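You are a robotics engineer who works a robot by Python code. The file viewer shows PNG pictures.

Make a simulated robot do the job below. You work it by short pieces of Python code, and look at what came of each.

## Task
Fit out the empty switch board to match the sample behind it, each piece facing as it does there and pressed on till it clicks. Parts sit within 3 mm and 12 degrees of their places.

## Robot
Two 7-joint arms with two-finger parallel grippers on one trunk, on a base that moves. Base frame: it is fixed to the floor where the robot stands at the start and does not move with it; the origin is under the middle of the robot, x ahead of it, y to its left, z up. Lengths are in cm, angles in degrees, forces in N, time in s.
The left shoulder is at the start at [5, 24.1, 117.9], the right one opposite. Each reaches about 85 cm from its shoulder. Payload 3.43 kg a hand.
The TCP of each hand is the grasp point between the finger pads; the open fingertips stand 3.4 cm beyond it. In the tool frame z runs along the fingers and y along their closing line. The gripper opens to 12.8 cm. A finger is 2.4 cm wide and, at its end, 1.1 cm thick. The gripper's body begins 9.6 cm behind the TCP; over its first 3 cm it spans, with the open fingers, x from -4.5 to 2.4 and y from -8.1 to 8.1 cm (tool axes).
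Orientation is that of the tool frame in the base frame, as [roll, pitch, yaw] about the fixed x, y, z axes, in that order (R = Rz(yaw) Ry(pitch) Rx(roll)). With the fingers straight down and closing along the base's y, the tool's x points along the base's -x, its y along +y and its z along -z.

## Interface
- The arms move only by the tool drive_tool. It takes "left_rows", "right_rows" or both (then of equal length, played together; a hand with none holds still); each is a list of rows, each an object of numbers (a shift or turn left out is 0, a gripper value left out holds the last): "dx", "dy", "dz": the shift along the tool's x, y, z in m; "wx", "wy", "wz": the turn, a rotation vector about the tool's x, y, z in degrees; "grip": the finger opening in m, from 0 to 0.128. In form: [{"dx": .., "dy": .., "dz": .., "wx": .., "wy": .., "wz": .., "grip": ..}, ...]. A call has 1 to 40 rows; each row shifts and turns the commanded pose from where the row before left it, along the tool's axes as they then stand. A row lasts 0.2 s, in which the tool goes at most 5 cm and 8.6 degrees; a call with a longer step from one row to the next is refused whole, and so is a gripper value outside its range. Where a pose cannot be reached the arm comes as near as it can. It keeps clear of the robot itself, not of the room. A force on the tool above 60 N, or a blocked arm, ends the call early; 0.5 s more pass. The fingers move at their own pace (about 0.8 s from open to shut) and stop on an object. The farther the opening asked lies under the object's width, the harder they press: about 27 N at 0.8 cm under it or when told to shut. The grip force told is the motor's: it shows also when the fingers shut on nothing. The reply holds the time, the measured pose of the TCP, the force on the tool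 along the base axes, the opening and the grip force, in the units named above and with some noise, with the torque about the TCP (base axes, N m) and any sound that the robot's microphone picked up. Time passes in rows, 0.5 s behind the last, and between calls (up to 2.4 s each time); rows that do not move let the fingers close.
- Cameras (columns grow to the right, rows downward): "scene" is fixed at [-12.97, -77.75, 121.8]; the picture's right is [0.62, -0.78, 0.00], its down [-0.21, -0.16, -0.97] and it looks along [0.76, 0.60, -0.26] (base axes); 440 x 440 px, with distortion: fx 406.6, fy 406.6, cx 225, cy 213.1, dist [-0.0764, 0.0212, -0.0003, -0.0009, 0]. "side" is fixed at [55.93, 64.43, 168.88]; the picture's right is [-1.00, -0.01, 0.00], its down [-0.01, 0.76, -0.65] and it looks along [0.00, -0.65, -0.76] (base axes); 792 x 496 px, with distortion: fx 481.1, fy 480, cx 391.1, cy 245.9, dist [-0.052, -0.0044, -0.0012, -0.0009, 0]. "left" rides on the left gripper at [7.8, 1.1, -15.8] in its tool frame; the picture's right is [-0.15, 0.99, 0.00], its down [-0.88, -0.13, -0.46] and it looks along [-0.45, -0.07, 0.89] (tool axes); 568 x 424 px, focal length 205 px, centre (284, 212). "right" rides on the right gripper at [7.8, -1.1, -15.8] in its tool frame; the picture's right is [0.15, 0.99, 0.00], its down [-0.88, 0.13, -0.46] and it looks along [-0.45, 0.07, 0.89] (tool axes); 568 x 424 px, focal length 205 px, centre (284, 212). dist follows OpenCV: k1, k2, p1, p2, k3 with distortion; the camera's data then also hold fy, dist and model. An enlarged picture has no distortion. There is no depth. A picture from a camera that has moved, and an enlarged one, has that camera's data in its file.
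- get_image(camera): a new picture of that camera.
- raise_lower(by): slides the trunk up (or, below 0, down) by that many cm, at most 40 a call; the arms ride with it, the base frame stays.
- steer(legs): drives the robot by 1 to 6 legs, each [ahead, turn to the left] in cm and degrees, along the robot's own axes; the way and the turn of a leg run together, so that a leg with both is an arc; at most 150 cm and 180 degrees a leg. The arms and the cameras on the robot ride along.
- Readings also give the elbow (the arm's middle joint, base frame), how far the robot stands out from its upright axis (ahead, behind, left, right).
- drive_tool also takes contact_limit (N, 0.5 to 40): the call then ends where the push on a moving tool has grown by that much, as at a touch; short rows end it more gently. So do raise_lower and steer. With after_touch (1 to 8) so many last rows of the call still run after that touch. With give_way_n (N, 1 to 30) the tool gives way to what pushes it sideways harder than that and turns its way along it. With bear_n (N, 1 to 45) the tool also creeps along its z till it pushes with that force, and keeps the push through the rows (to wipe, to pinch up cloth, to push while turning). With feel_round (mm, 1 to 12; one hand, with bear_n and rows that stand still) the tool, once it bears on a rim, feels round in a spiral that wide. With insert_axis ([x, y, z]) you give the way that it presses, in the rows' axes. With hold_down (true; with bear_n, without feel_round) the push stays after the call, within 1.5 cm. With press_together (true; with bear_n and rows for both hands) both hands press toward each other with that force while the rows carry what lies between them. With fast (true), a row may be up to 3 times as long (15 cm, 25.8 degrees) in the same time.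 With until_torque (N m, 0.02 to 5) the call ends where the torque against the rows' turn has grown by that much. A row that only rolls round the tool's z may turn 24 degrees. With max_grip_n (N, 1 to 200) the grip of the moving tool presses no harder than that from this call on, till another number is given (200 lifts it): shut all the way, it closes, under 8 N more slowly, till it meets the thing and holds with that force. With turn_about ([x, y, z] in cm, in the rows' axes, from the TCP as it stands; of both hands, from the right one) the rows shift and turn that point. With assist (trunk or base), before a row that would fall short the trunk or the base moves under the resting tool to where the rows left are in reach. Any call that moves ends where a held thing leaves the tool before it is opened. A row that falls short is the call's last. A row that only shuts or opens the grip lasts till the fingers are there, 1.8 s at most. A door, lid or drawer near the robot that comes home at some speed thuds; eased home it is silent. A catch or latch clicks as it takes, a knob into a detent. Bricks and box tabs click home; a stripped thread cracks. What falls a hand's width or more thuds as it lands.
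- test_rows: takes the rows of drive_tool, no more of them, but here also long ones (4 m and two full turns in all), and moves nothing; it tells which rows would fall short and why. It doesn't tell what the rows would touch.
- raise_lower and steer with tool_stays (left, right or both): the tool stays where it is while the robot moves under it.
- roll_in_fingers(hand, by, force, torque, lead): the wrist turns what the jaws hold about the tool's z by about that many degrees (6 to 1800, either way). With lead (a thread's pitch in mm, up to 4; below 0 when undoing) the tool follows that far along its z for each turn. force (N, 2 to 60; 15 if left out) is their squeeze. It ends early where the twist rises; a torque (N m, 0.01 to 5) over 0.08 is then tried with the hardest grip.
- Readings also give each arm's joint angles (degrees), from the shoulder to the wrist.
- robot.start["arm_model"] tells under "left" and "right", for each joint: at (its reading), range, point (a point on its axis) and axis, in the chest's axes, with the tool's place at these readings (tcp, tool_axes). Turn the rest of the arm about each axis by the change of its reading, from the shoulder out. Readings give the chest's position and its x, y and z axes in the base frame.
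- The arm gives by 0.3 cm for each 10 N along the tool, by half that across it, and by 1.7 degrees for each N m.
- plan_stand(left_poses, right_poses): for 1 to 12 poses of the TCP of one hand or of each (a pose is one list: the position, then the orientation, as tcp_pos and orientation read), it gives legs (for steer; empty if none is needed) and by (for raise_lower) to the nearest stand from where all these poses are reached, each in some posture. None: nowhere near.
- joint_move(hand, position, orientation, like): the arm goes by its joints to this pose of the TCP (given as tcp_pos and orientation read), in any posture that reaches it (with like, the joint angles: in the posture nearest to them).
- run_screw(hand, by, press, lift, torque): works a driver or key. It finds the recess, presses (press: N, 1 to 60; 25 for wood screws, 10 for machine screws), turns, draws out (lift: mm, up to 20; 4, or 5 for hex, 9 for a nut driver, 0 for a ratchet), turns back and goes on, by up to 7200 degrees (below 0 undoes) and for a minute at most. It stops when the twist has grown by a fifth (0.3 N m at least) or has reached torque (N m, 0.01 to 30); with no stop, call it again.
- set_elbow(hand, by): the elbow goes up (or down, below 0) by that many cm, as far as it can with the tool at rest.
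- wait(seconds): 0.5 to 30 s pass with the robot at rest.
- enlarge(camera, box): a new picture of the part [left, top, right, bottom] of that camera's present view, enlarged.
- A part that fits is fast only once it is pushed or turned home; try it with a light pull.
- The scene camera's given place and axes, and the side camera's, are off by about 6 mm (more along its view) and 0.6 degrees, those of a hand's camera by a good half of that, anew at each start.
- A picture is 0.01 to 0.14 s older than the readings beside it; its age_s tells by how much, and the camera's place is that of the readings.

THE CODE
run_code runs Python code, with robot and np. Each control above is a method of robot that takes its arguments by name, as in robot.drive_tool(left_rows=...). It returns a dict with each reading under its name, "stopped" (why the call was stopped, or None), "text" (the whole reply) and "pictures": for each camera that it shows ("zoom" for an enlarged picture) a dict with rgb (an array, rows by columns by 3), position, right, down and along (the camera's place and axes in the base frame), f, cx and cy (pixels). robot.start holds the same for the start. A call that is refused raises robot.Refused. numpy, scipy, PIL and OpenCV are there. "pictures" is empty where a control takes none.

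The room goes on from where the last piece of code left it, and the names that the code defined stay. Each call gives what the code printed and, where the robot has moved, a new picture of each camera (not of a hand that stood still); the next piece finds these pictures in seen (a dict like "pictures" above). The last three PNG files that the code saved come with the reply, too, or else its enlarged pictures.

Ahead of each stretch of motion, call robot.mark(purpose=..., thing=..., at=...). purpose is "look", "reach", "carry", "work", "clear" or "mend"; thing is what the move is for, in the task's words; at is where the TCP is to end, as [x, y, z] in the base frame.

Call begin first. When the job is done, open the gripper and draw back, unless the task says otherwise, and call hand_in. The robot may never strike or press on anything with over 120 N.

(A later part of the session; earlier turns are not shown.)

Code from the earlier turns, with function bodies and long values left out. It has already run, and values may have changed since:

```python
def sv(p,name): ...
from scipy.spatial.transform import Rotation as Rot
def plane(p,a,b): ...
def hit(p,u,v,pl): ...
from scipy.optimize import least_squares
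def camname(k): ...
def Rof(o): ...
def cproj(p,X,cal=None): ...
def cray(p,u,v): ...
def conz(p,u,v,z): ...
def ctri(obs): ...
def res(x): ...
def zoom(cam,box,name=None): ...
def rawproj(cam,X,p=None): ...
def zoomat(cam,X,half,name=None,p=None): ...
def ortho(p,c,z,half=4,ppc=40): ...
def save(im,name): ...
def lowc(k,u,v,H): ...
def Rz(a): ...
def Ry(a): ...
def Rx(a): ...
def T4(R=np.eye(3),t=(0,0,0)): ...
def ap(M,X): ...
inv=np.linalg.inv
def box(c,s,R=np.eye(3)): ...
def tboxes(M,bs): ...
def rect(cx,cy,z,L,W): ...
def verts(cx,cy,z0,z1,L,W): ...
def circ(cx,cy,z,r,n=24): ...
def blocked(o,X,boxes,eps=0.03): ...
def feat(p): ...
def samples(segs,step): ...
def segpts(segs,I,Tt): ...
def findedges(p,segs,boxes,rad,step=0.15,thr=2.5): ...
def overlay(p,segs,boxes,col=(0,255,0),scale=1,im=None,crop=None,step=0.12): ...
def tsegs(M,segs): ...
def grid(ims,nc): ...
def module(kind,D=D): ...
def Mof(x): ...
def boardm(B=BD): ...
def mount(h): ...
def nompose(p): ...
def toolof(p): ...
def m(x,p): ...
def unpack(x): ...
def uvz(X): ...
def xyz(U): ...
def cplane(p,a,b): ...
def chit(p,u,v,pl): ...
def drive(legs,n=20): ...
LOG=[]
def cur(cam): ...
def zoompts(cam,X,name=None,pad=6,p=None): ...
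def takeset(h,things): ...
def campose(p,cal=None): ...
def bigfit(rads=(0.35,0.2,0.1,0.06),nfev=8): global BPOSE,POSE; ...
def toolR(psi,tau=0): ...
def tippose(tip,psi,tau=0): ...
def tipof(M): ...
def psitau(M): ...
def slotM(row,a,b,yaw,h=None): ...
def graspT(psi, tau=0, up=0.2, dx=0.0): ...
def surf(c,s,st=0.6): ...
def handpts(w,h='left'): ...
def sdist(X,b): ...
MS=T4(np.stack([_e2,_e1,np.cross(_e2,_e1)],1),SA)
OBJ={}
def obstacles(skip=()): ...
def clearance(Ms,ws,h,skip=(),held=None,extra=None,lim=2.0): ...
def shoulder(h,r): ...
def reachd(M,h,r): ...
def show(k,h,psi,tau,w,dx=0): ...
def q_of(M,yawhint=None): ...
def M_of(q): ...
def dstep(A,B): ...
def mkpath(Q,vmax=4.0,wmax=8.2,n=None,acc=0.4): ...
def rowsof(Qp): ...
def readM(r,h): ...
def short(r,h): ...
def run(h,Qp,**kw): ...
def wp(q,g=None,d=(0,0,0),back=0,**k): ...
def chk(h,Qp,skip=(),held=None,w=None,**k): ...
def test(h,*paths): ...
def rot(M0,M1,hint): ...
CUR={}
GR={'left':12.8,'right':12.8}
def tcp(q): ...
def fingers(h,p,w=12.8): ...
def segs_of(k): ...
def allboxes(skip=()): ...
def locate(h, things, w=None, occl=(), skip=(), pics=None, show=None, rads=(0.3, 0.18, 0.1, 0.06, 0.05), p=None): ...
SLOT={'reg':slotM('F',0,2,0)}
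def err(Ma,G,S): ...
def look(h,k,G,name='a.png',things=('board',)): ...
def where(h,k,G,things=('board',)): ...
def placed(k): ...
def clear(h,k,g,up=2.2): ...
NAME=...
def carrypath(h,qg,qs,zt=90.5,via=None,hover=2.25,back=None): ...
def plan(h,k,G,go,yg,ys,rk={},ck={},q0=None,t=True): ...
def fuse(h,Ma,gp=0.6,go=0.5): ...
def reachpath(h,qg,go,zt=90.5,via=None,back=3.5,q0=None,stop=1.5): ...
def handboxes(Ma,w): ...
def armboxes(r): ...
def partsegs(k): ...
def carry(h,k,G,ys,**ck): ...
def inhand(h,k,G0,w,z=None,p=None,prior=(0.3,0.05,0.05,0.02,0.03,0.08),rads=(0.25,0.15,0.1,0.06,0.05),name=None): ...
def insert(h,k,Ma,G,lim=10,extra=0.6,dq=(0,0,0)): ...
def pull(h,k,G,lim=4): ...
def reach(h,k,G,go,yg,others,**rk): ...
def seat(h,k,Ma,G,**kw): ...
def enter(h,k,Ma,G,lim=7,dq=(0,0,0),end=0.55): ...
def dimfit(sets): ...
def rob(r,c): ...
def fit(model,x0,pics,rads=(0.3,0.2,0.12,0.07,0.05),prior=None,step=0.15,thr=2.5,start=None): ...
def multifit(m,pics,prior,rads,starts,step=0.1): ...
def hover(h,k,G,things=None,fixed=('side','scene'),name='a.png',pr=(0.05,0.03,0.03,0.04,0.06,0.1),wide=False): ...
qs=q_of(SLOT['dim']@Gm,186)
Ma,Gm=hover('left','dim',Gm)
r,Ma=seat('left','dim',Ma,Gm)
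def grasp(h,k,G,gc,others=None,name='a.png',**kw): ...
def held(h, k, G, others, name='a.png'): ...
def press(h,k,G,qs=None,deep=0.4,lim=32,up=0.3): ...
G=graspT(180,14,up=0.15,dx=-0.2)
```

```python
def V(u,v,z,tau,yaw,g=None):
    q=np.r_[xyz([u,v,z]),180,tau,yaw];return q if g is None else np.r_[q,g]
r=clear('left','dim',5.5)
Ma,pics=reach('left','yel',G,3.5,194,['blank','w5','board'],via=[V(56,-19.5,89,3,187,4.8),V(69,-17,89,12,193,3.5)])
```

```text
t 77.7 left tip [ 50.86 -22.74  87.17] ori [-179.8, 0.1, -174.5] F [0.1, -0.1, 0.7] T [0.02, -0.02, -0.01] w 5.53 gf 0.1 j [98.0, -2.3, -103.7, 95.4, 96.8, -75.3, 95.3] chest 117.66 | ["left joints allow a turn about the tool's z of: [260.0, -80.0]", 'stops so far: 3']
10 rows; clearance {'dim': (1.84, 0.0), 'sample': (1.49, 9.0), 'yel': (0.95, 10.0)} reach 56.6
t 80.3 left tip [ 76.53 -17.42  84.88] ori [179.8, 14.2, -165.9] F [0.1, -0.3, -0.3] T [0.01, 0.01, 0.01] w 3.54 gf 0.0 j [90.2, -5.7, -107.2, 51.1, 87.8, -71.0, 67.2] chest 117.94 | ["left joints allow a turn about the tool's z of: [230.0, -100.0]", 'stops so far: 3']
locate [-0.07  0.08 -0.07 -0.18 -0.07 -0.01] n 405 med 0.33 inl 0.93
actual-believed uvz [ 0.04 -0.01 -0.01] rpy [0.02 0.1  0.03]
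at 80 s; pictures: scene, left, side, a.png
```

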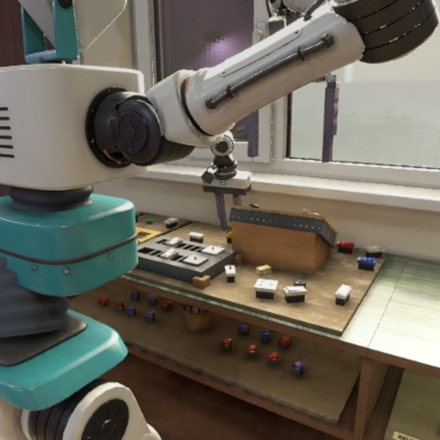

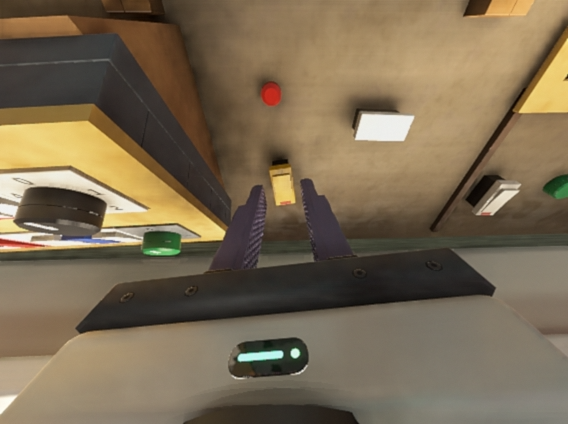

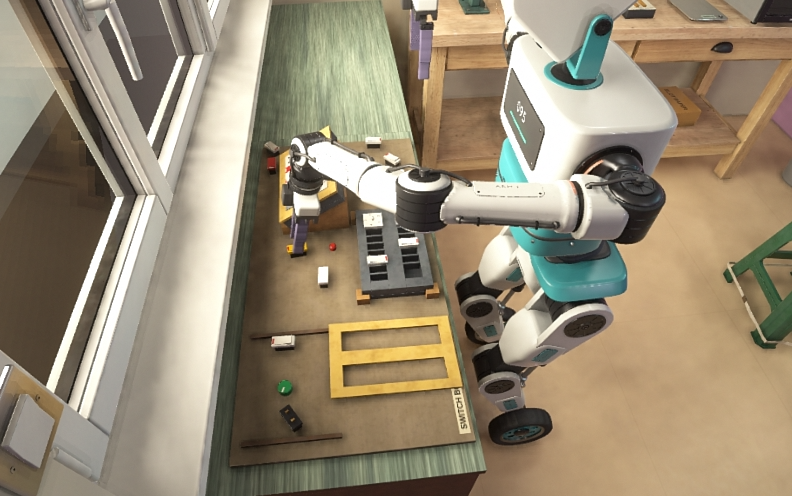

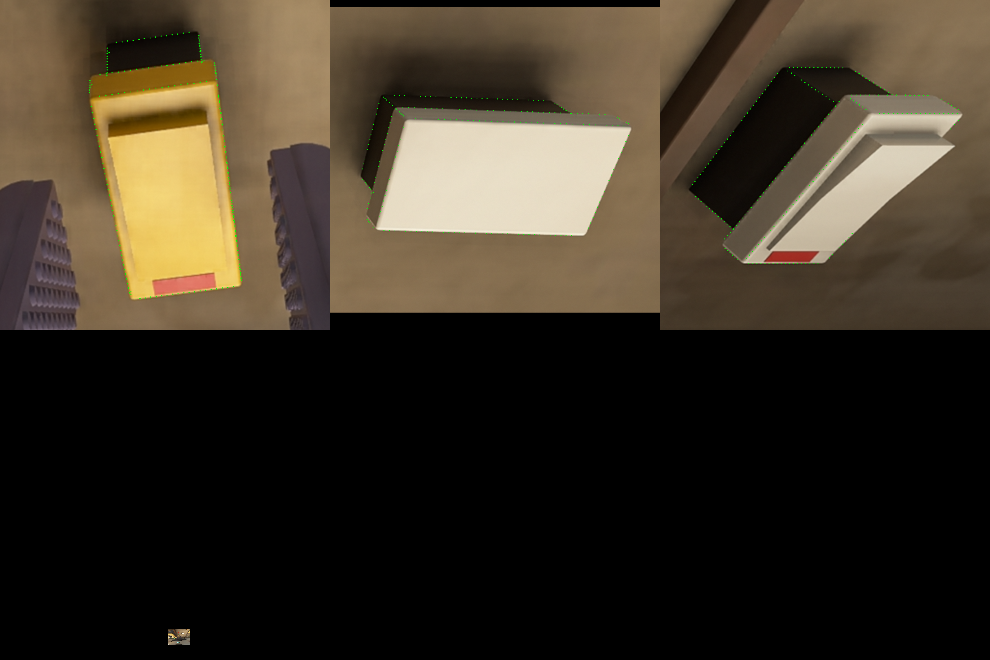

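```python
CAPV={}
def snap(h,k,X,Ma,rad=2.0):
    p=cur(h);C=Ma@inv(toolof(p));z=zoompts(h,ap(inv(C),np.array(X)+rad*np.array([[1,1,0],[-1,-1,0],[1,-1,0],[-1,1,0]])),p=p,pad=2)
    z['dn']=np.r_[ap(C,z['position'])-z['position'],Rot.from_matrix(C[:3,:3]).as_rotvec(degrees=True)]
    CAPV.setdefault(k,[]).append(z);return z
a=snap('left','lens',OBJ['lens'][0][:3,3],Ma,1.2);b=snap('left','skg',ap(MS,[11.9,20.4,0.8]),Ma,2.2)
save(np.hstack([a['rgb'],b['rgb']]).astype(np.uint8),'c.png')
Gm=grasp('left','yel',G,1.1,others=['blank','w5'])
assert abs(LOG[-1]['left_grip_width']-2.08)<0.1
r=carry('left','yel',Gm,6,back=3,zt=90)
Ma,Gm=hover('left','yel',Gm,name='b.png');fuse('left',Ma,0,0)
```

```text
t 82.0 left tip [ 76.86 -17.46  83.3 ] ori [179.8, 14.2, -166.0] F [-0.2, 0.2, 0.3] T [-0.02, -0.01, -0.02] w 2.1 gf 25.1 j [90.3, -6.7, -109.8, 49.6, 90.0, -69.1, 66.4] chest 117.25 | ["left joints allow a turn about the tool's z of: [230.0, -100.0]", 'stops so far: 3']
locate [ 0.    0.12  0.16 -0.28 -0.28  0.08] n 274 med 0.36 inl 0.99
actual-believed uvz [-0.07 -0.13  0.09] rpy [0.29 0.4  0.01]
held [-0.05 -0.01 -0.01 -0.    0.   -0.04] {'n': 161, 'tot': 163, 'med': 0.44, 'inl': 0.83, 'good': 133} against plan [-0.11 -0.01  0.1 ] tau 14.4
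27 rows; clearance {'board': (0.44, 27.0), 'w4': (1.92, 27.0)} reach 56.8
t 87.9 left tip [ 58.27 -14.67  87.54] ori [-180.0, 14.4, 6.0] F [0.1, 0.1, 0.0] T [-0.01, -0.01, -0.04] w 2.1 gf 25.0 j [87.9, 8.4, -94.3, 76.7, 102.4, -90.4, -112.3] chest 117.52 | ["left joints allow a turn about the tool's z of: [60.0, -310.0]", 'stops so far: 3']
locate [ 0.11  0.16 -0.02  0.    0.01  0.13] n 422 med 0.13 inl 0.98
all cams [ 0.05  0.01 -0.09 -0.02 -0.04 -0.12] {'n': 438, 'tot': 489, 'med': 0.39, 'inl': 0.93, 'good': 409}
part against slot: body bottom [-0.1  -0.04  0.6 ] rpy [ 0.04 -0.03 -0.  ]
actual-believed uvz [0.03 0.05 0.08] rpy [-0.06 -0.01 -0.13]
at 88 s; pictures: scene, left, side, c.png, a.png, b.png
```

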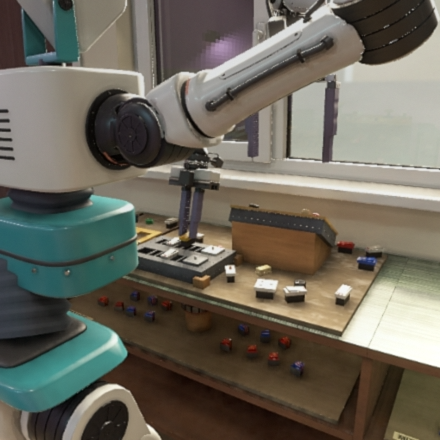

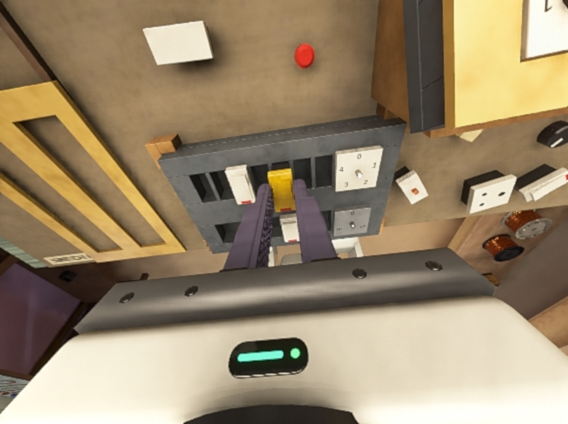

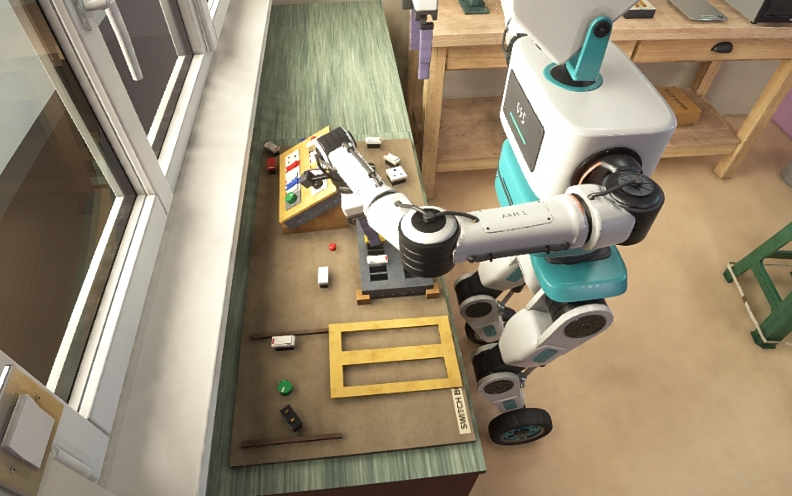

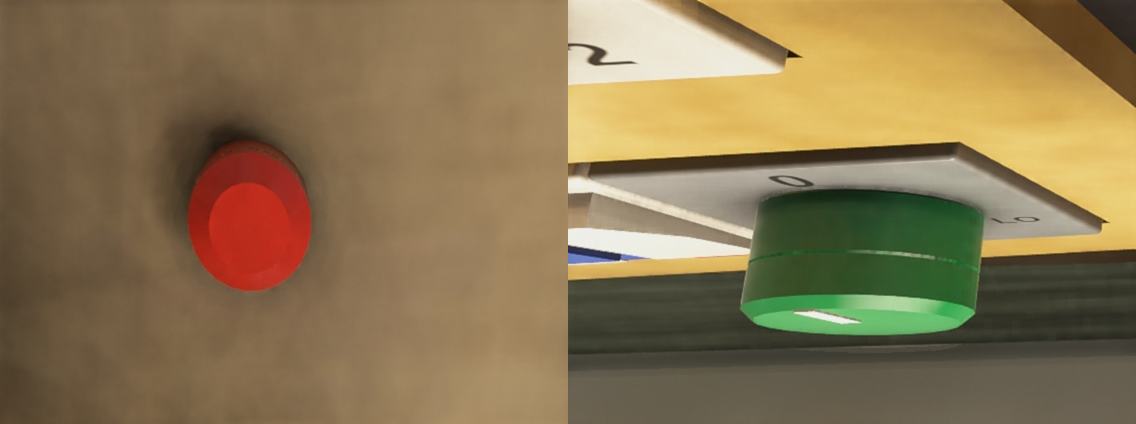

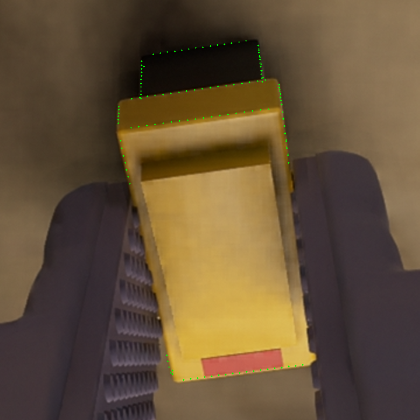

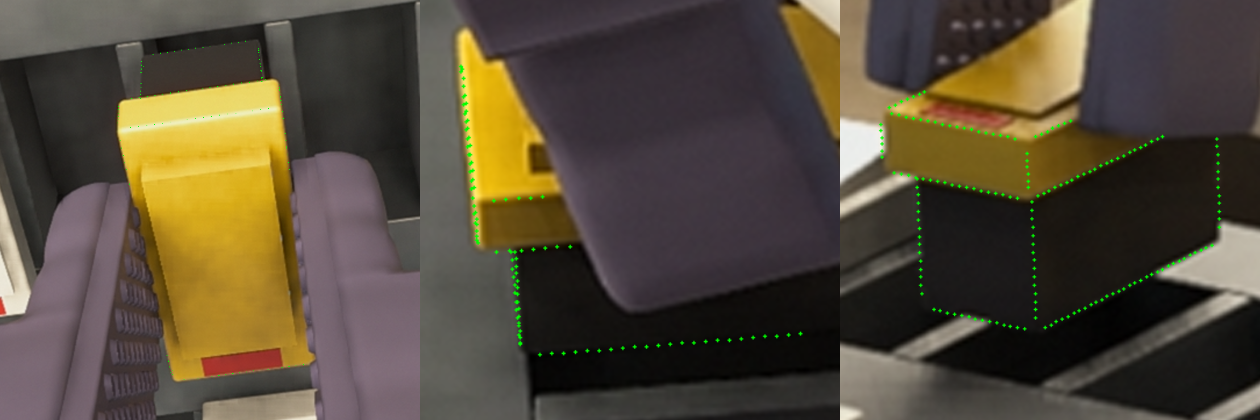

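```python
src=open('lib4.py').read()
src=src.replace("np.concatenate([((cproj(z,X)-e['q'])*e['n']).sum(1)*e['w'] for z,X,e in E]+[y/np.array([.1,.1,.1,.02,.02,.02])])","np.concatenate([rob(((cproj(z,X)-e['q'])*e['n']).sum(1)*e['w'],max(0.7,rad*12)) for z,X,e in E]+[y/np.array([.06,.06,.06,.025,.025,.025])])").replace("least_squares(f,x,loss='cauchy',f_scale=max(0.7,rad*12))","least_squares(f,x)").replace("SEG={}","")
open('lib4.py','w').write(src);exec(src)
r,Ma=seat('left','yel',Ma,Gm)
```

```text
t 90.0 left tip [ 58.23 -14.84  85.74] ori [-180.0, 14.4, 6.1] F [-1.6, -0.4, 5.1] T [0.02, 0.09, -0.02] w 2.1 gf 25.4 j [86.1, 8.2, -95.0, 76.3, 100.9, -89.1, -112.5] chest 117.52 | ["left joints allow a turn about the tool's z of: [60.0, -310.0]", 'stops so far: 3']
locate [ 0.1  -0.01 -0.04 -0.   -0.    0.03] n 403 med 0.18 inl 1.0
part against slot: body bottom [ 0.02  0.01 -1.13] rpy [-0.02 -0.08  0.04]
t 92.3 left tip [ 58.12 -14.9   85.23] ori [-179.9, 14.3, 6.1] F [-0.4, 0.5, -4.5] T [0.04, -0.05, 0.02] w 2.1 gf 25.1 j [86.2, 8.0, -96.4, 76.1, 101.2, -87.9, -112.7] chest 117.72 | ["left joints allow a turn about the tool's z of: [60.0, -310.0]", 'heard: snap', 'stops so far: 3']
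locate [ 0.1   0.19 -0.04  0.01  0.01  0.03] n 385 med 0.18 inl 1.0
part against slot: body bottom [ 0.01  0.   -1.76] rpy [-0.08  0.02  0.06]
at 92 s; pictures: scene, left, side, c.png
```

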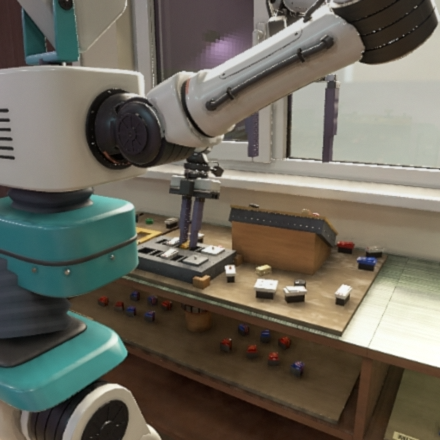

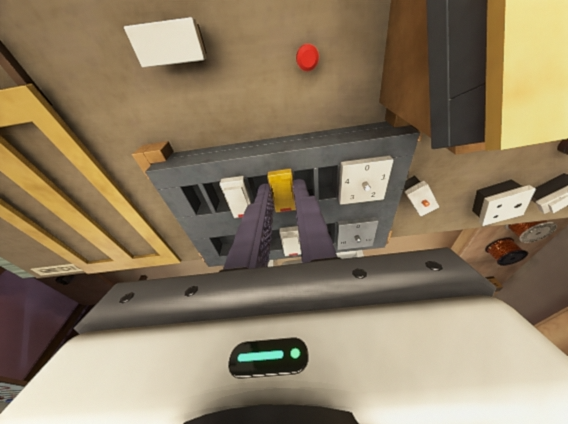

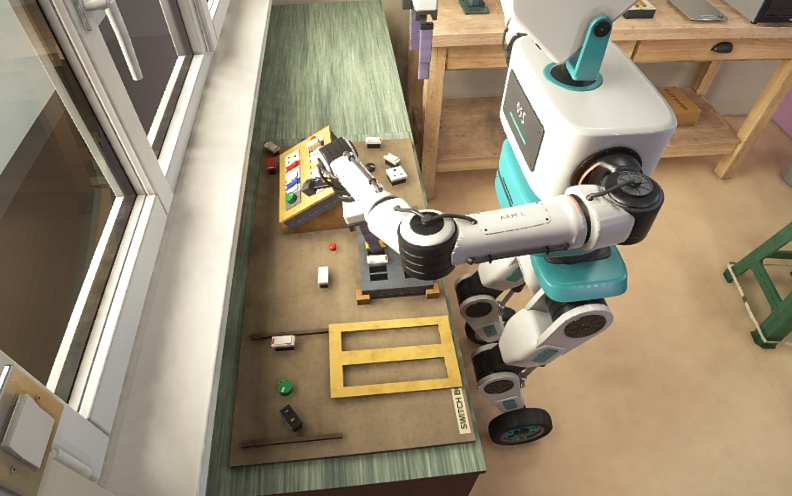

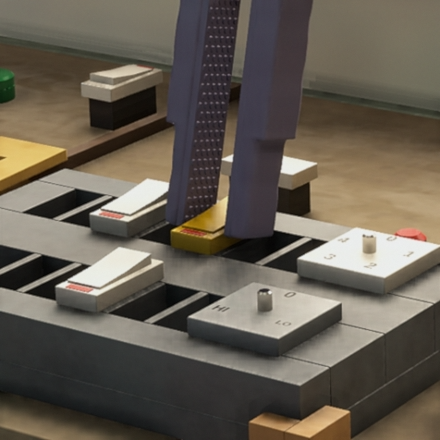

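```python
placed('yel')
SLOT['fh']=slotM('F',7,8,0)
G=graspT(90,0,up=0.18,dx=0.15)
P1=plan('left','fh',G,5.7,40,96,q0=wp(CUR['left'],back=2.2),rk=dict(zt=88.5),ck=dict(zt=89.5))
r=clear('left','yel',3.1)
Ma,pics=reach('left','fh',G,5.7,40,['w5'],zt=88.5)
a=snap('left','kgreen',OBJ['kgreen'][0][:3,3],Ma,1.6);sv(a,'b.png')
```

```text
yaws 6 40 96
14 rows; clearance {'yel': (1.36, 0.0), 'w4': (1.72, 1.0), 'fh': (1.12, 14.0)} reach 57.7
14 rows; clearance {'kgreen': (1.63, 0.0), 'w4': (0.31, 14.0), 'board': (0.44, 14.0)} reach 57.9
seated {'board': (0.18, 0), 'w4': (0.62, 0)}
TEST: every row is in reach
t 94.1 left tip [ 58.77 -14.83  87.43] ori [-180.0, 14.3, 6.1] F [-1.0, -0.2, 0.6] T [-0.02, -0.01, 0.03] w 3.07 gf 0.2 j [87.9, 7.9, -94.6, 75.2, 102.4, -90.4, -113.2] chest 117.73 | ["left joints allow a turn about the tool's z of: [60.0, -310.0]", 'stops so far: 3']
14 rows; clearance {'w4': (1.49, 0.5), 'yel': (1.44, 0.5), 'fh': (1.12, 14.0)} reach 57.8
t 97.4 left tip [76.89 23.14 84.48] ori [-179.9, 0.1, 40.1] F [-0.4, -0.2, 0.2] T [-0.06, 0.0, 0.04] w 5.7 gf 0.0 j [86.0, 36.0, -96.1, 45.8, 93.6, -82.0, -136.3] chest 117.75 | ["left joints allow a turn about the tool's z of: [30.0, -310.0]", 'stops so far: 3']
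locate [-0.04  0.1   0.02  0.02  0.01  0.01] n 234 med 0.35 inl 1.0
actual-believed uvz [-0.2  -0.11 -0.07] rpy [ 0.12  0.18 -0.03]
at 97 s; pictures: scene, left, side, a.png, b.png
```

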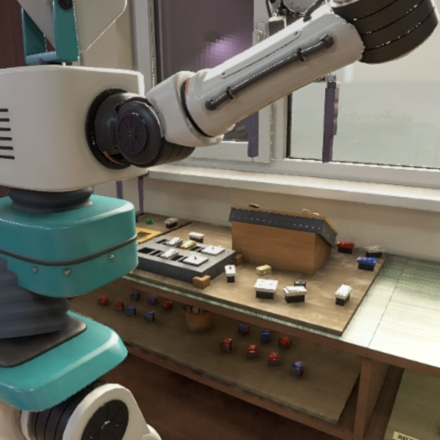

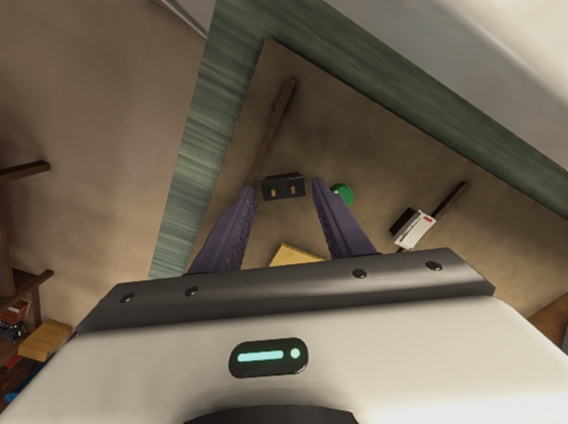

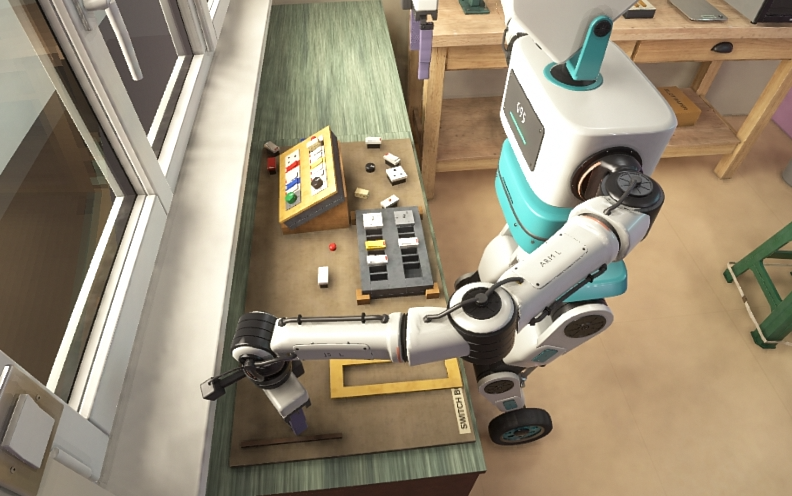

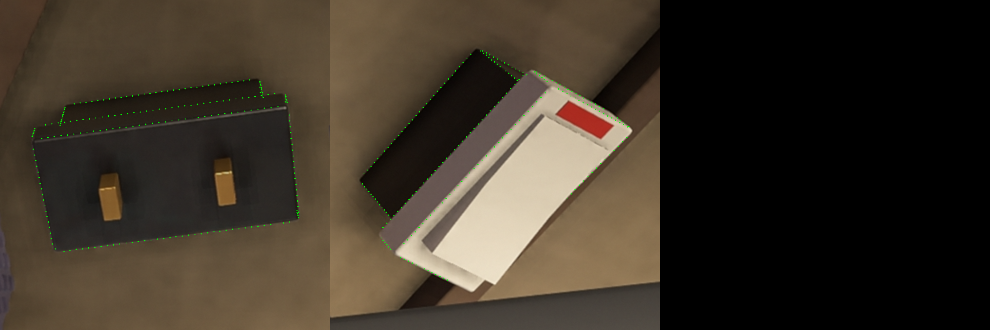

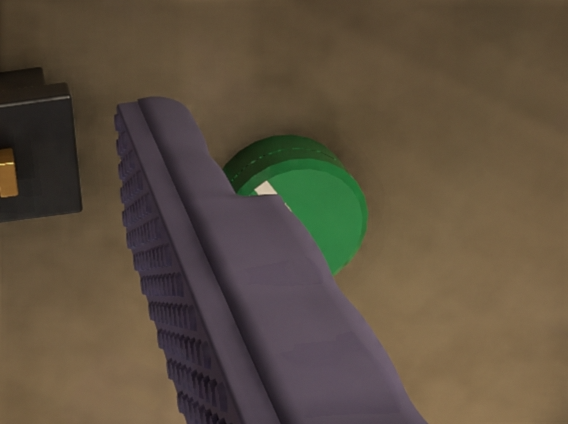

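```python
FHV=pics[0][1]
Gm=grasp('left','fh',G,3.4,others=['w5'])
assert abs(LOG[-1]['left_grip_width']-4.4)<0.12
r=carry('left','fh',Gm,96,zt=89.5)
Ma,Gm=hover('left','fh',Gm,name='b.png');fuse('left',Ma,0,0)
```

```text
t 99.3 left tip [77.27 23.43 83.04] ori [-179.9, 0.1, 40.1] F [0.9, -0.7, 0.6] T [-0.04, 0.0, 0.01] w 4.37 gf 26.7 j [84.4, 34.8, -95.7, 43.1, 93.4, -80.7, -137.7] chest 117.75 | ["left joints allow a turn about the tool's z of: [30.0, -310.0]", 'stops so far: 3']
locate [-0.03  0.13 -0.07  0.01  0.    0.  ] n 121 med 0.27 inl 1.0
actual-believed uvz [ 0.05  0.06 -0.04] rpy [ 0.03  0.19 -0.07]
held [ 0.01  0.    0.01  0.    0.02 -0.03] {'n': 158, 'tot': 197, 'med': 0.9, 'inl': 0.72, 'good': 113} against plan [-0.07  0.   -0.03] tau 0.19
14 rows; clearance {'kgreen': (1.66, 0.0), 'w4': (0.31, 14.0), 'board': (0.44, 14.0)} reach 58.0
t 102.6 left tip [58.4  -7.84 87.2 ] ori [-180.0, -0.1, 96.1] F [0.3, 0.4, -0.5] T [-0.01, 0.0, 0.02] w 4.37 gf 27.0 j [91.3, 24.5, -98.3, 102.3, 89.4, -82.2, -12.3] chest 117.94 | ["left joints allow a turn about the tool's z of: [160.0, -180.0]", 'stops so far: 3']
locate [-0.04  0.14  0.01  0.01  0.01  0.02] n 309 med 0.15 inl 1.0
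all cams [-0.01 -0.02  0.05  0.    0.03 -0.07] {'n': 537, 'tot': 593, 'med': 0.37, 'inl': 0.96, 'good': 513}
part against slot: body bottom [0.13 0.01 0.43] rpy [ 0.22 -0.08 -0.  ]
actual-believed uvz [0.14 0.01 0.04] rpy [-0.08 -0.18 -0.08]
at 103 s; pictures: scene, left, side, a.png, b.png
```

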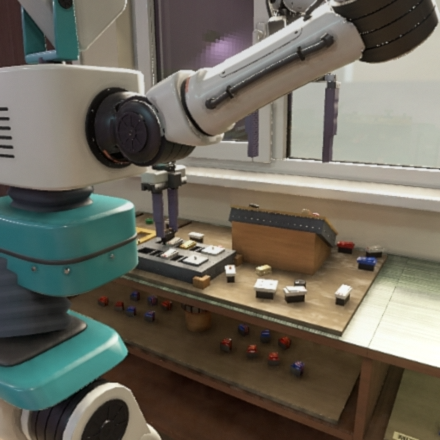

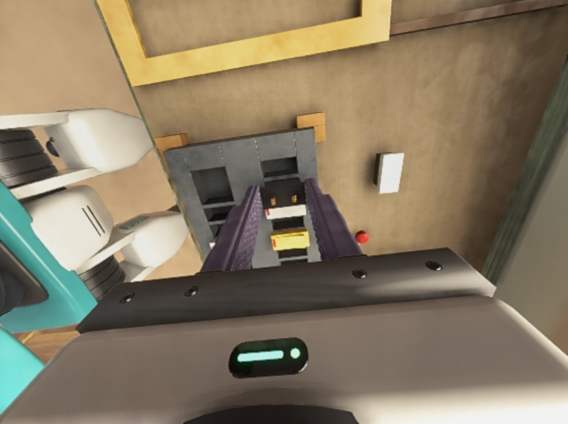

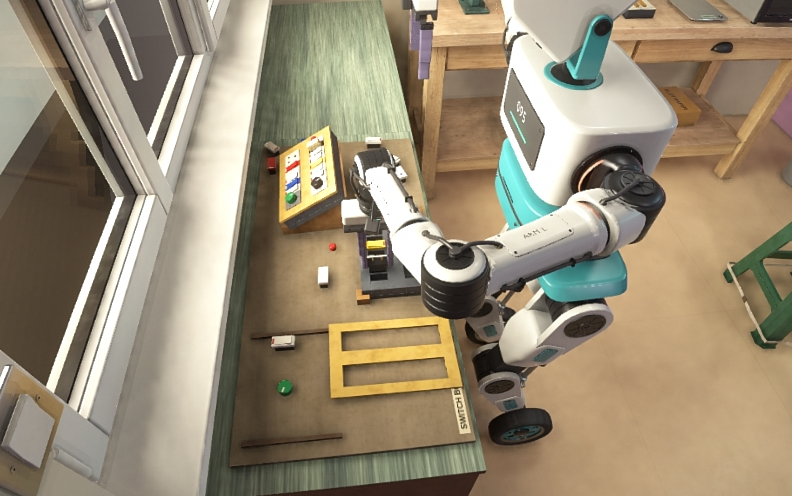

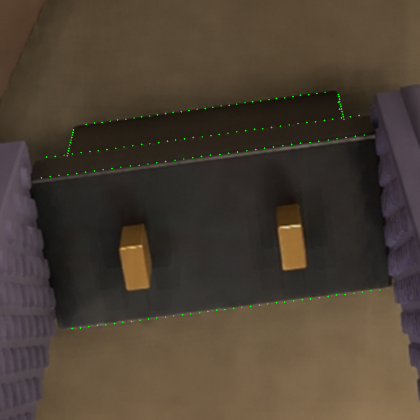

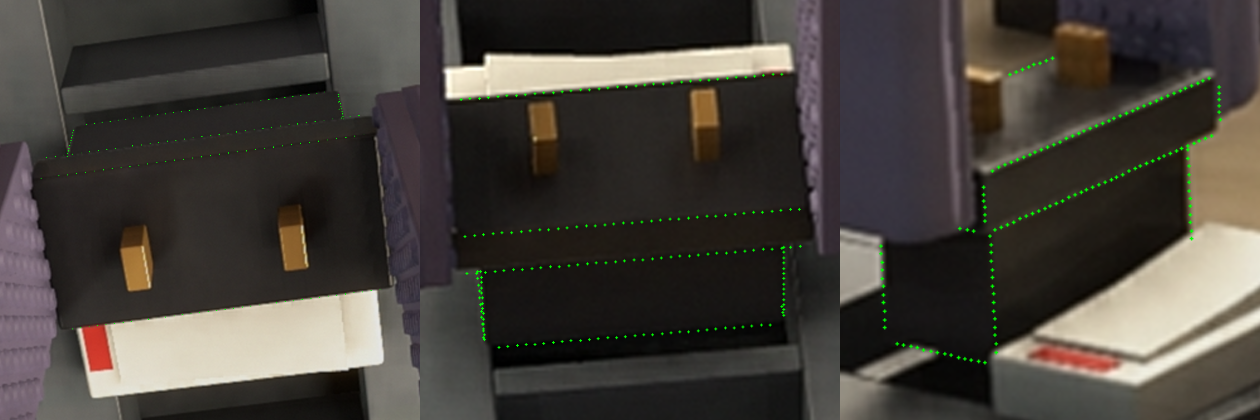

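```python
r,Ma=seat('left','fh',Ma,Gm)
```

```text
t 104.3 left tip [58.38 -7.9  85.53] ori [180.0, 0.3, 96.1] F [-0.9, 0.3, 4.1] T [0.05, 0.03, -0.01] w 4.37 gf 27.2 j [89.4, 24.6, -99.1, 102.2, 87.6, -80.7, -12.2] chest 117.94 | ["left joints allow a turn about the tool's z of: [160.0, -180.0]", 'stops so far: 3']
locate [-0.08  0.12 -0.01  0.   -0.    0.  ] n 278 med 0.14 inl 1.0
part against slot: body bottom [ 0.02 -0.03 -1.14] rpy [-0.14 -0.03  0.03]
t 106.6 left tip [58.42 -7.81 84.79] ori [-179.8, 0.3, 96.2] F [-1.7, -1.1, -4.5] T [0.04, -0.04, 0.03] w 4.37 gf 26.9 j [89.9, 24.4, -100.3, 102.1, 87.8, -79.6, -12.0] chest 117.73 | ["left joints allow a turn about the tool's z of: [160.0, -180.0]", 'heard: snap', 'stops so far: 3']
locate [-0.02  0.07  0.07  0.   -0.   -0.01] n 256 med 0.14 inl 1.0
part against slot: body bottom [ 0.04 -0.02 -1.78] rpy [-0.03  0.07  0.02]
at 107 s; pictures: scene, left, side, c.png
```

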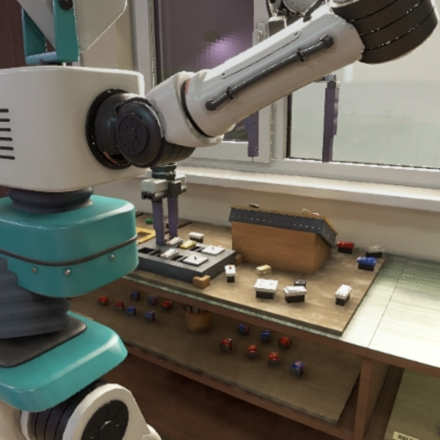

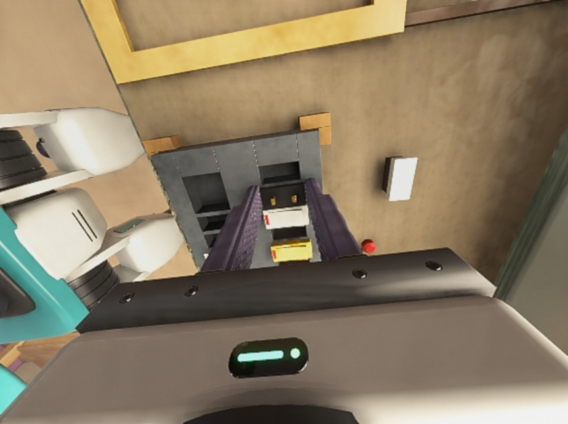

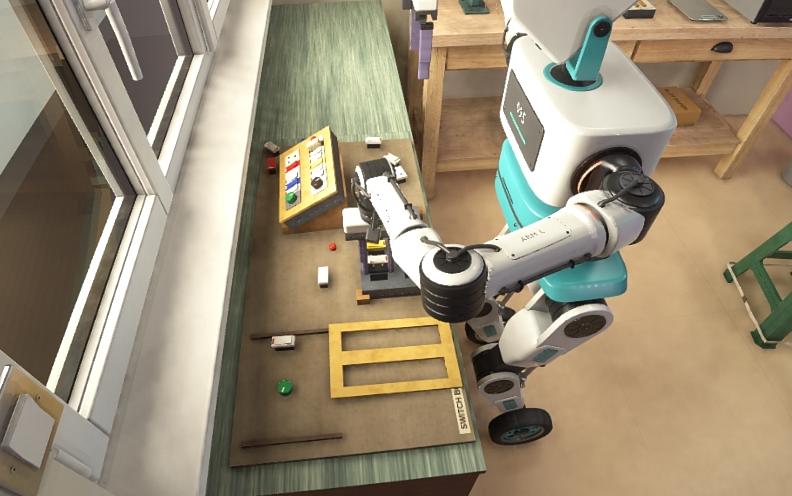

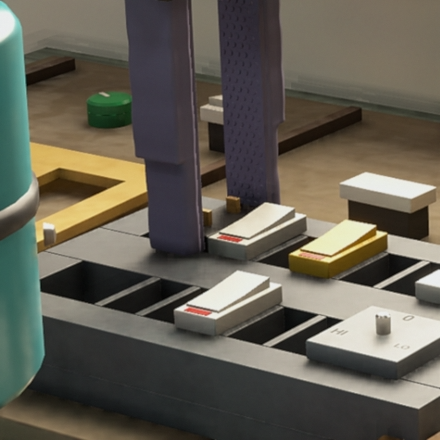

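```python
placed('fh')
SLOT['blank']=slotM('N',5,6,0)
G=graspT(90,0,up=0.18,dx=0.15)
P1=plan('left','blank',G,5.7,184,96,q0=wp(CUR['left'],back=2.2),rk=dict(zt=88),ck=dict(zt=89.8))
r=clear('left','fh',5.4)
Ma,pics=reach('left','blank',G,5.7,184,['board','w5'],zt=88)
a=snap('left','lens',OBJ['lens'][0][:3,3],Ma,1.2);a=snap('left','kgreen',OBJ['kgreen'][0][:3,3],Ma,1.6)
Gm=grasp('left','blank',G,3.4,others=['board','w5'])
assert abs(LOG[-1]['left_grip_width']-4.4)<0.12
r=carry('left','blank',Gm,96,zt=89.8)
Ma,Gm=hover('left','blank',Gm,name='b.png');fuse('left',Ma,0,0)
```

```text
yaws 96 184 96
14 rows; clearance {'w4': (1.53, 0.0), 'fh': (1.31, 0.0), 'blank': (1.12, 14.0)} reach 52.9
15 rows; clearance {'w4': (1.84, 7.5), 'fh': (1.93, 9.0), 'w6': (0.31, 15.0), 'board': (0.44, 15.0)} reach 53.1
seated {'board': (0.18, 0), 'w4': (1.35, 0), 'yel': (1.35, 0), 'w6': (0.62, 0)}
TEST: every row is in reach
t 108.5 left tip [58.35 -7.84 87.32] ori [-180.0, 0.3, 96.1] F [-0.9, 0.5, -0.9] T [0.01, -0.01, -0.01] w 5.38 gf 0.1 j [92.0, 24.9, -98.3, 102.9, 90.1, -82.0, -12.2] chest 117.74 | ["left joints allow a turn about the tool's z of: [160.0, -180.0]", 'stops so far: 3']
14 rows; clearance {'w4': (1.77, 0.0), 'fh': (1.59, 1.5), 'blank': (1.12, 14.0)} reach 52.9
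t 111.8 left tip [70.36 -8.58 84.56] ori [-180.0, 0.0, -176.0] F [-1.3, 0.1, 0.8] T [0.01, -0.03, 0.01] w 5.68 gf 0.0 j [87.9, 12.8, -98.5, 67.8, 91.5, -80.9, 53.0] chest 117.42 | ["left joints allow a turn about the tool's z of: [220.0, -120.0]", 'stops so far: 3']
locate [ 0.03  0.08 -0.03  0.01 -0.    0.04] n 483 med 0.35 inl 1.0
actual-believed uvz [-0.07  0.07 -0.19] rpy [0.06 0.05 0.02]
t 113.5 left tip [70.5  -8.62 83.16] ori [-180.0, 0.0, -176.0] F [0.0, -1.6, 0.0] T [0.01, -0.02, -0.01] w 4.4 gf 27.2 j [85.6, 12.1, -98.9, 66.4, 90.0, -79.2, 52.5] chest 118.39 | ["left joints allow a turn about the tool's z of: [220.0, -120.0]", 'stops so far: 3']
locate [ 0.09 -0.03 -0.17 -0.04  0.02  0.02] n 328 med 0.22 inl 1.0
actual-believed uvz [0.05 0.01 0.  ] rpy [ 0.    0.06 -0.01]
held [-0.03  0.    0.01  0.    0.02 -0.02] {'n': 196, 'tot': 197, 'med': 0.47, 'inl': 0.77, 'good': 151} against plan [0.01 0.   0.01] tau 0.06
15 rows; clearance {'w4': (1.83, 7.5), 'fh': (1.92, 9.0), 'w6': (0.31, 15.0), 'board': (0.44, 15.0)} reach 53.0
t 117.0 left tip [ 50.79 -12.6   87.18] ori [-179.6, 0.3, 96.2] F [0.1, -0.2, -0.2] T [0.02, -0.03, 0.0] w 4.4 gf 27.0 j [89.8, 17.8, -98.0, 111.9, 87.3, -82.3, 4.4] chest 118.5 | ["left joints allow a turn about the tool's z of: [170.0, -170.0]", 'stops so far: 3']
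locate [ 0.03  0.06 -0.08  0.    0.    0.03] n 432 med 0.2 inl 1.0
all cams [-0.01 -0.01  0.07 -0.01  0.02 -0.  ] {'n': 336, 'tot': 371, 'med': 0.42, 'inl': 0.91, 'good': 306}
part against slot: body bottom [ 0.09 -0.24  0.47] rpy [-0.23  0.42 -0.01]
actual-believed uvz [ 0.12 -0.21  0.1 ] rpy [ 0.43  0.25 -0.01]
at 117 s; pictures: scene, left, side, a.png, b.png
```

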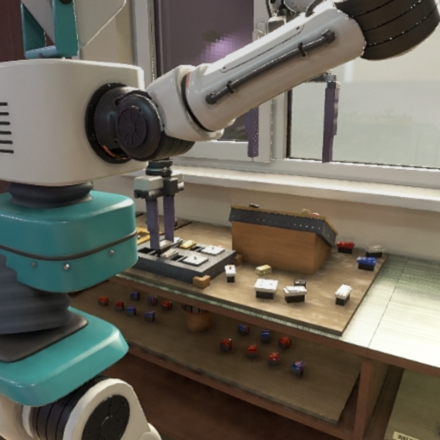

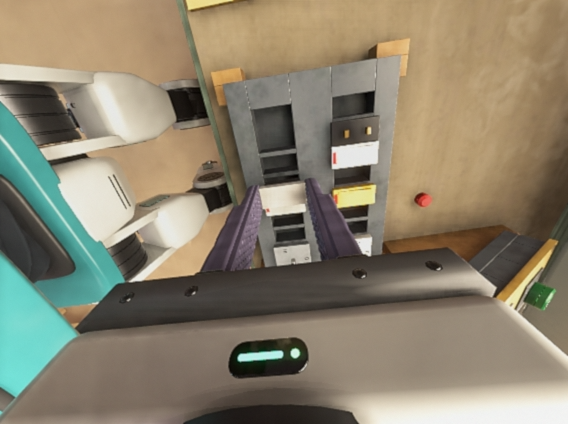

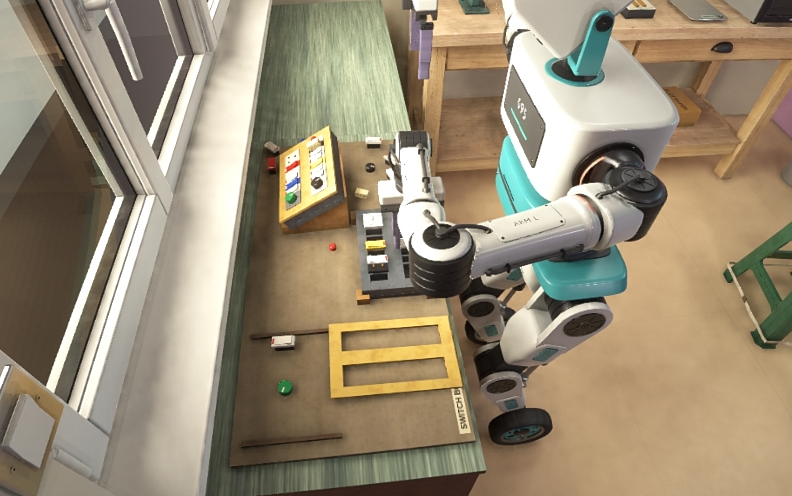

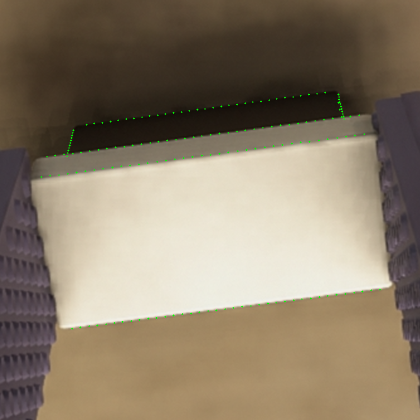

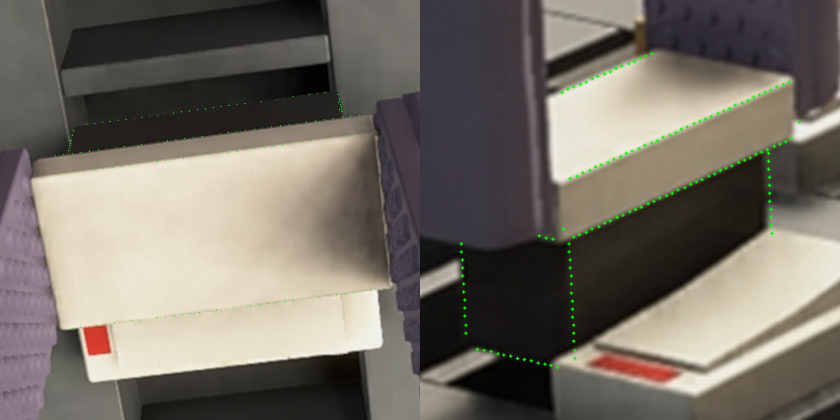

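```python
def enter(h,k,Ma,G,lim=7,dq=(0,0,0),end=0.66):
    CUR[h]=q_of(Ma,CUR[h][5]);qs=wp(q_of(SLOT[k]@G,CUR[h][5]),d=dq);z0=CUR[h][2]-qs[2]
    z1=max(z0-0.15,min(z0,2.0));zs=[z1]
    while zs[-1]>2.3: zs.append(max(zs[-1]-0.4,2.05))
    zs+=[1.85,1.65,1.35,1.05,0.82,end]
    P=np.array([CUR[h]]+[wp(qs,d=(0,0,z)) for z in zs])
    robot.mark(purpose='carry',thing=NAME[k],at=tcp(qs))
    r=run(h,P,contact_limit=lim)
    Ma=where(h,k,G);q=q_of(Ma,qs[5])
    CUR[h]=np.r_[qs[:2],q[2] if r['stopped'] else 0.5*(qs[2]+end)+0.5*(q[2]-0.03*r[h+'_contact_force'][2]),qs[3:]]
    return r,Ma,qs
r,Ma=seat('left','blank',Ma,Gm)
```

```text
t 118.7 left tip [ 50.78 -12.52  85.62] ori [-180.0, 0.3, 96.2] F [-0.2, -2.1, 2.8] T [-0.12, 0.06, -0.02] w 4.4 gf 27.5 j [88.5, 18.0, -99.4, 112.4, 84.8, -81.2, 4.9] chest 118.5 | ["left joints allow a turn about the tool's z of: [170.0, -170.0]", 'stops so far: 3']
locate [ 0.06  0.14 -0.07 -0.01  0.01  0.06] n 424 med 0.22 inl 1.0
part against slot: body bottom [ 0.02 -0.01 -0.95] rpy [-0.13 -0.1  -0.1 ]
t 121.3 left tip [ 50.79 -12.37  84.93] ori [179.8, 0.2, 96.2] F [0.6, -3.8, -5.2] T [-0.09, 0.03, -0.03] w 4.4 gf 26.7 j [87.6, 17.9, -100.1, 112.2, 83.5, -80.7, 5.2] chest 118.5 | ["left joints allow a turn about the tool's z of: [170.0, -170.0]", 'heard: snap', 'stops so far: 3']
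locate [ 0.04 -0.05 -0.   -0.    0.    0.05] n 397 med 0.18 inl 1.0
part against slot: body bottom [ 0.02 -0.02 -1.77] rpy [-0.14 -0.2  -0.02]
at 121 s; pictures: scene, left, side, c.png
```

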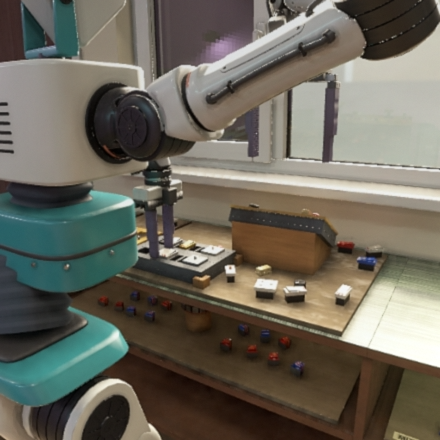

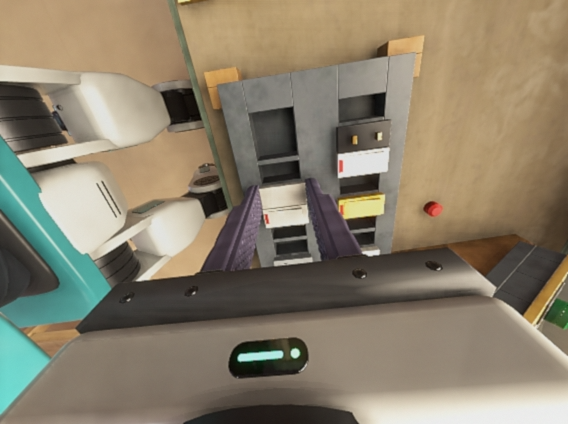

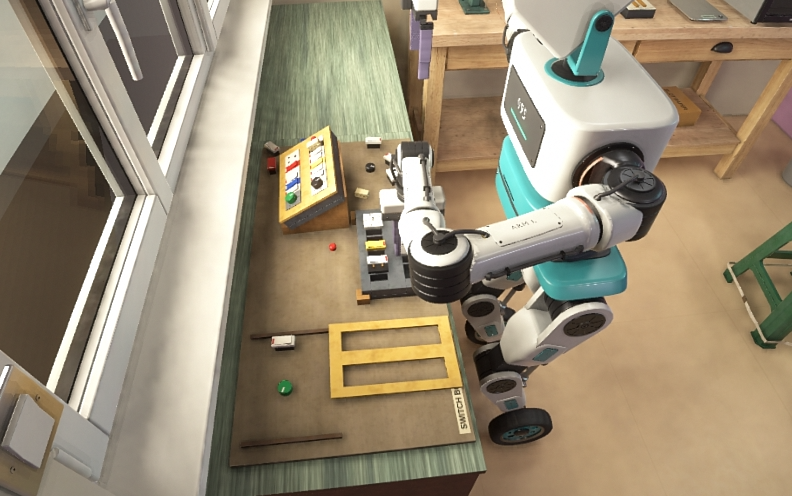

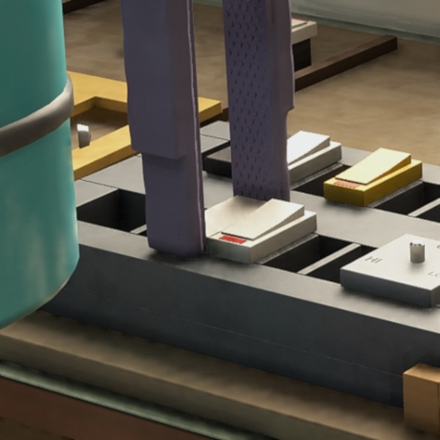

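```python
placed('blank')
G=graspT(270,0,up=0.18,dx=0.0)
P1=plan('left','w5',G,5.7,275,96,q0=wp(CUR['left'],back=2.2),rk=dict(zt=88.5),ck=dict(zt=90.3,hover=3.0))
```

```text
yaws 96 275 96
25 rows; clearance {'w6': (1.57, 0.0), 'sill': (1.44, 25.0), 'w5': (1.12, 25.0)} reach 58.0
26 rows; clearance {'sill': (1.44, 1.0), 'w4': (0.49, 26.0), 'yel': (0.49, 26.0), 'board': (1.19, 26.0)} reach 58.2
seated {'board': (0.18, 0), 'w4': (0.61, 0), 'yel': (0.61, 0), 'blank': (1.35, 0), 'w6': (1.35, 0)}
TEST: every row is in reach
at 121 s; pictures: scene, side
```

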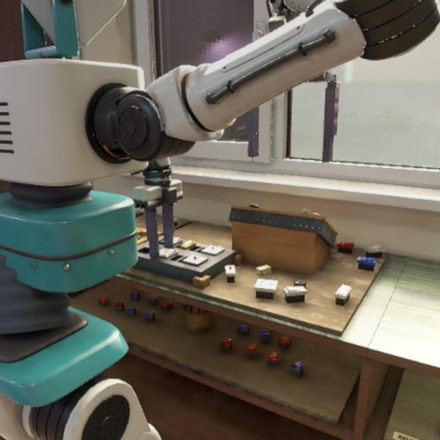

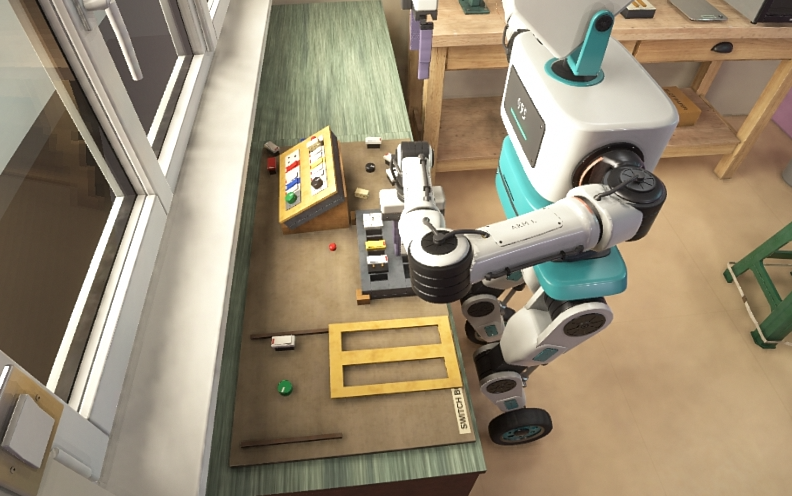

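```python
r=clear('left','blank',5.4)
Ma,pics=reach('left','w5',G,5.7,275,['board'],zt=88.5)
a=snap('left','lens',OBJ['lens'][0][:3,3],Ma,1.2)
sv(zoomat('scene',ap(Ma,[0,0,-10]),45),'b.png')
```

```text
t 123.2 left tip [ 50.73 -12.26  87.23] ori [179.8, 0.3, 96.2] F [0.6, 0.1, 0.8] T [0.0, 0.01, -0.01] w 5.37 gf 0.2 j [89.7, 18.5, -97.6, 113.2, 86.5, -82.9, 5.0] chest 118.5 | ["left joints allow a turn about the tool's z of: [170.0, -170.0]", 'stops so far: 3']
25 rows; clearance {'w6': (1.81, 0.0), 'fh': (1.95, 2.5), 'sill': (1.44, 25.0), 'w5': (1.12, 25.0)} reach 58.1
t 128.7 left tip [78.93  7.61 84.82] ori [-179.6, 0.0, -85.4] F [-0.4, 0.1, 0.1] T [0.01, -0.02, 0.0] w 5.69 gf 0.1 j [85.2, 20.3, -93.4, 45.6, 90.1, -82.9, 114.0] chest 118.0 | ["left joints allow a turn about the tool's z of: [280.0, -50.0]", 'stops so far: 3']
locate [ 0.03 -0.05  0.04 -0.    0.    0.01] n 156 med 0.24 inl 1.0
actual-believed uvz [-0.1   0.2   0.26] rpy [ 0.41 -0.01 -0.19]
at 129 s; pictures: scene, left, side, a.png, b.png
```

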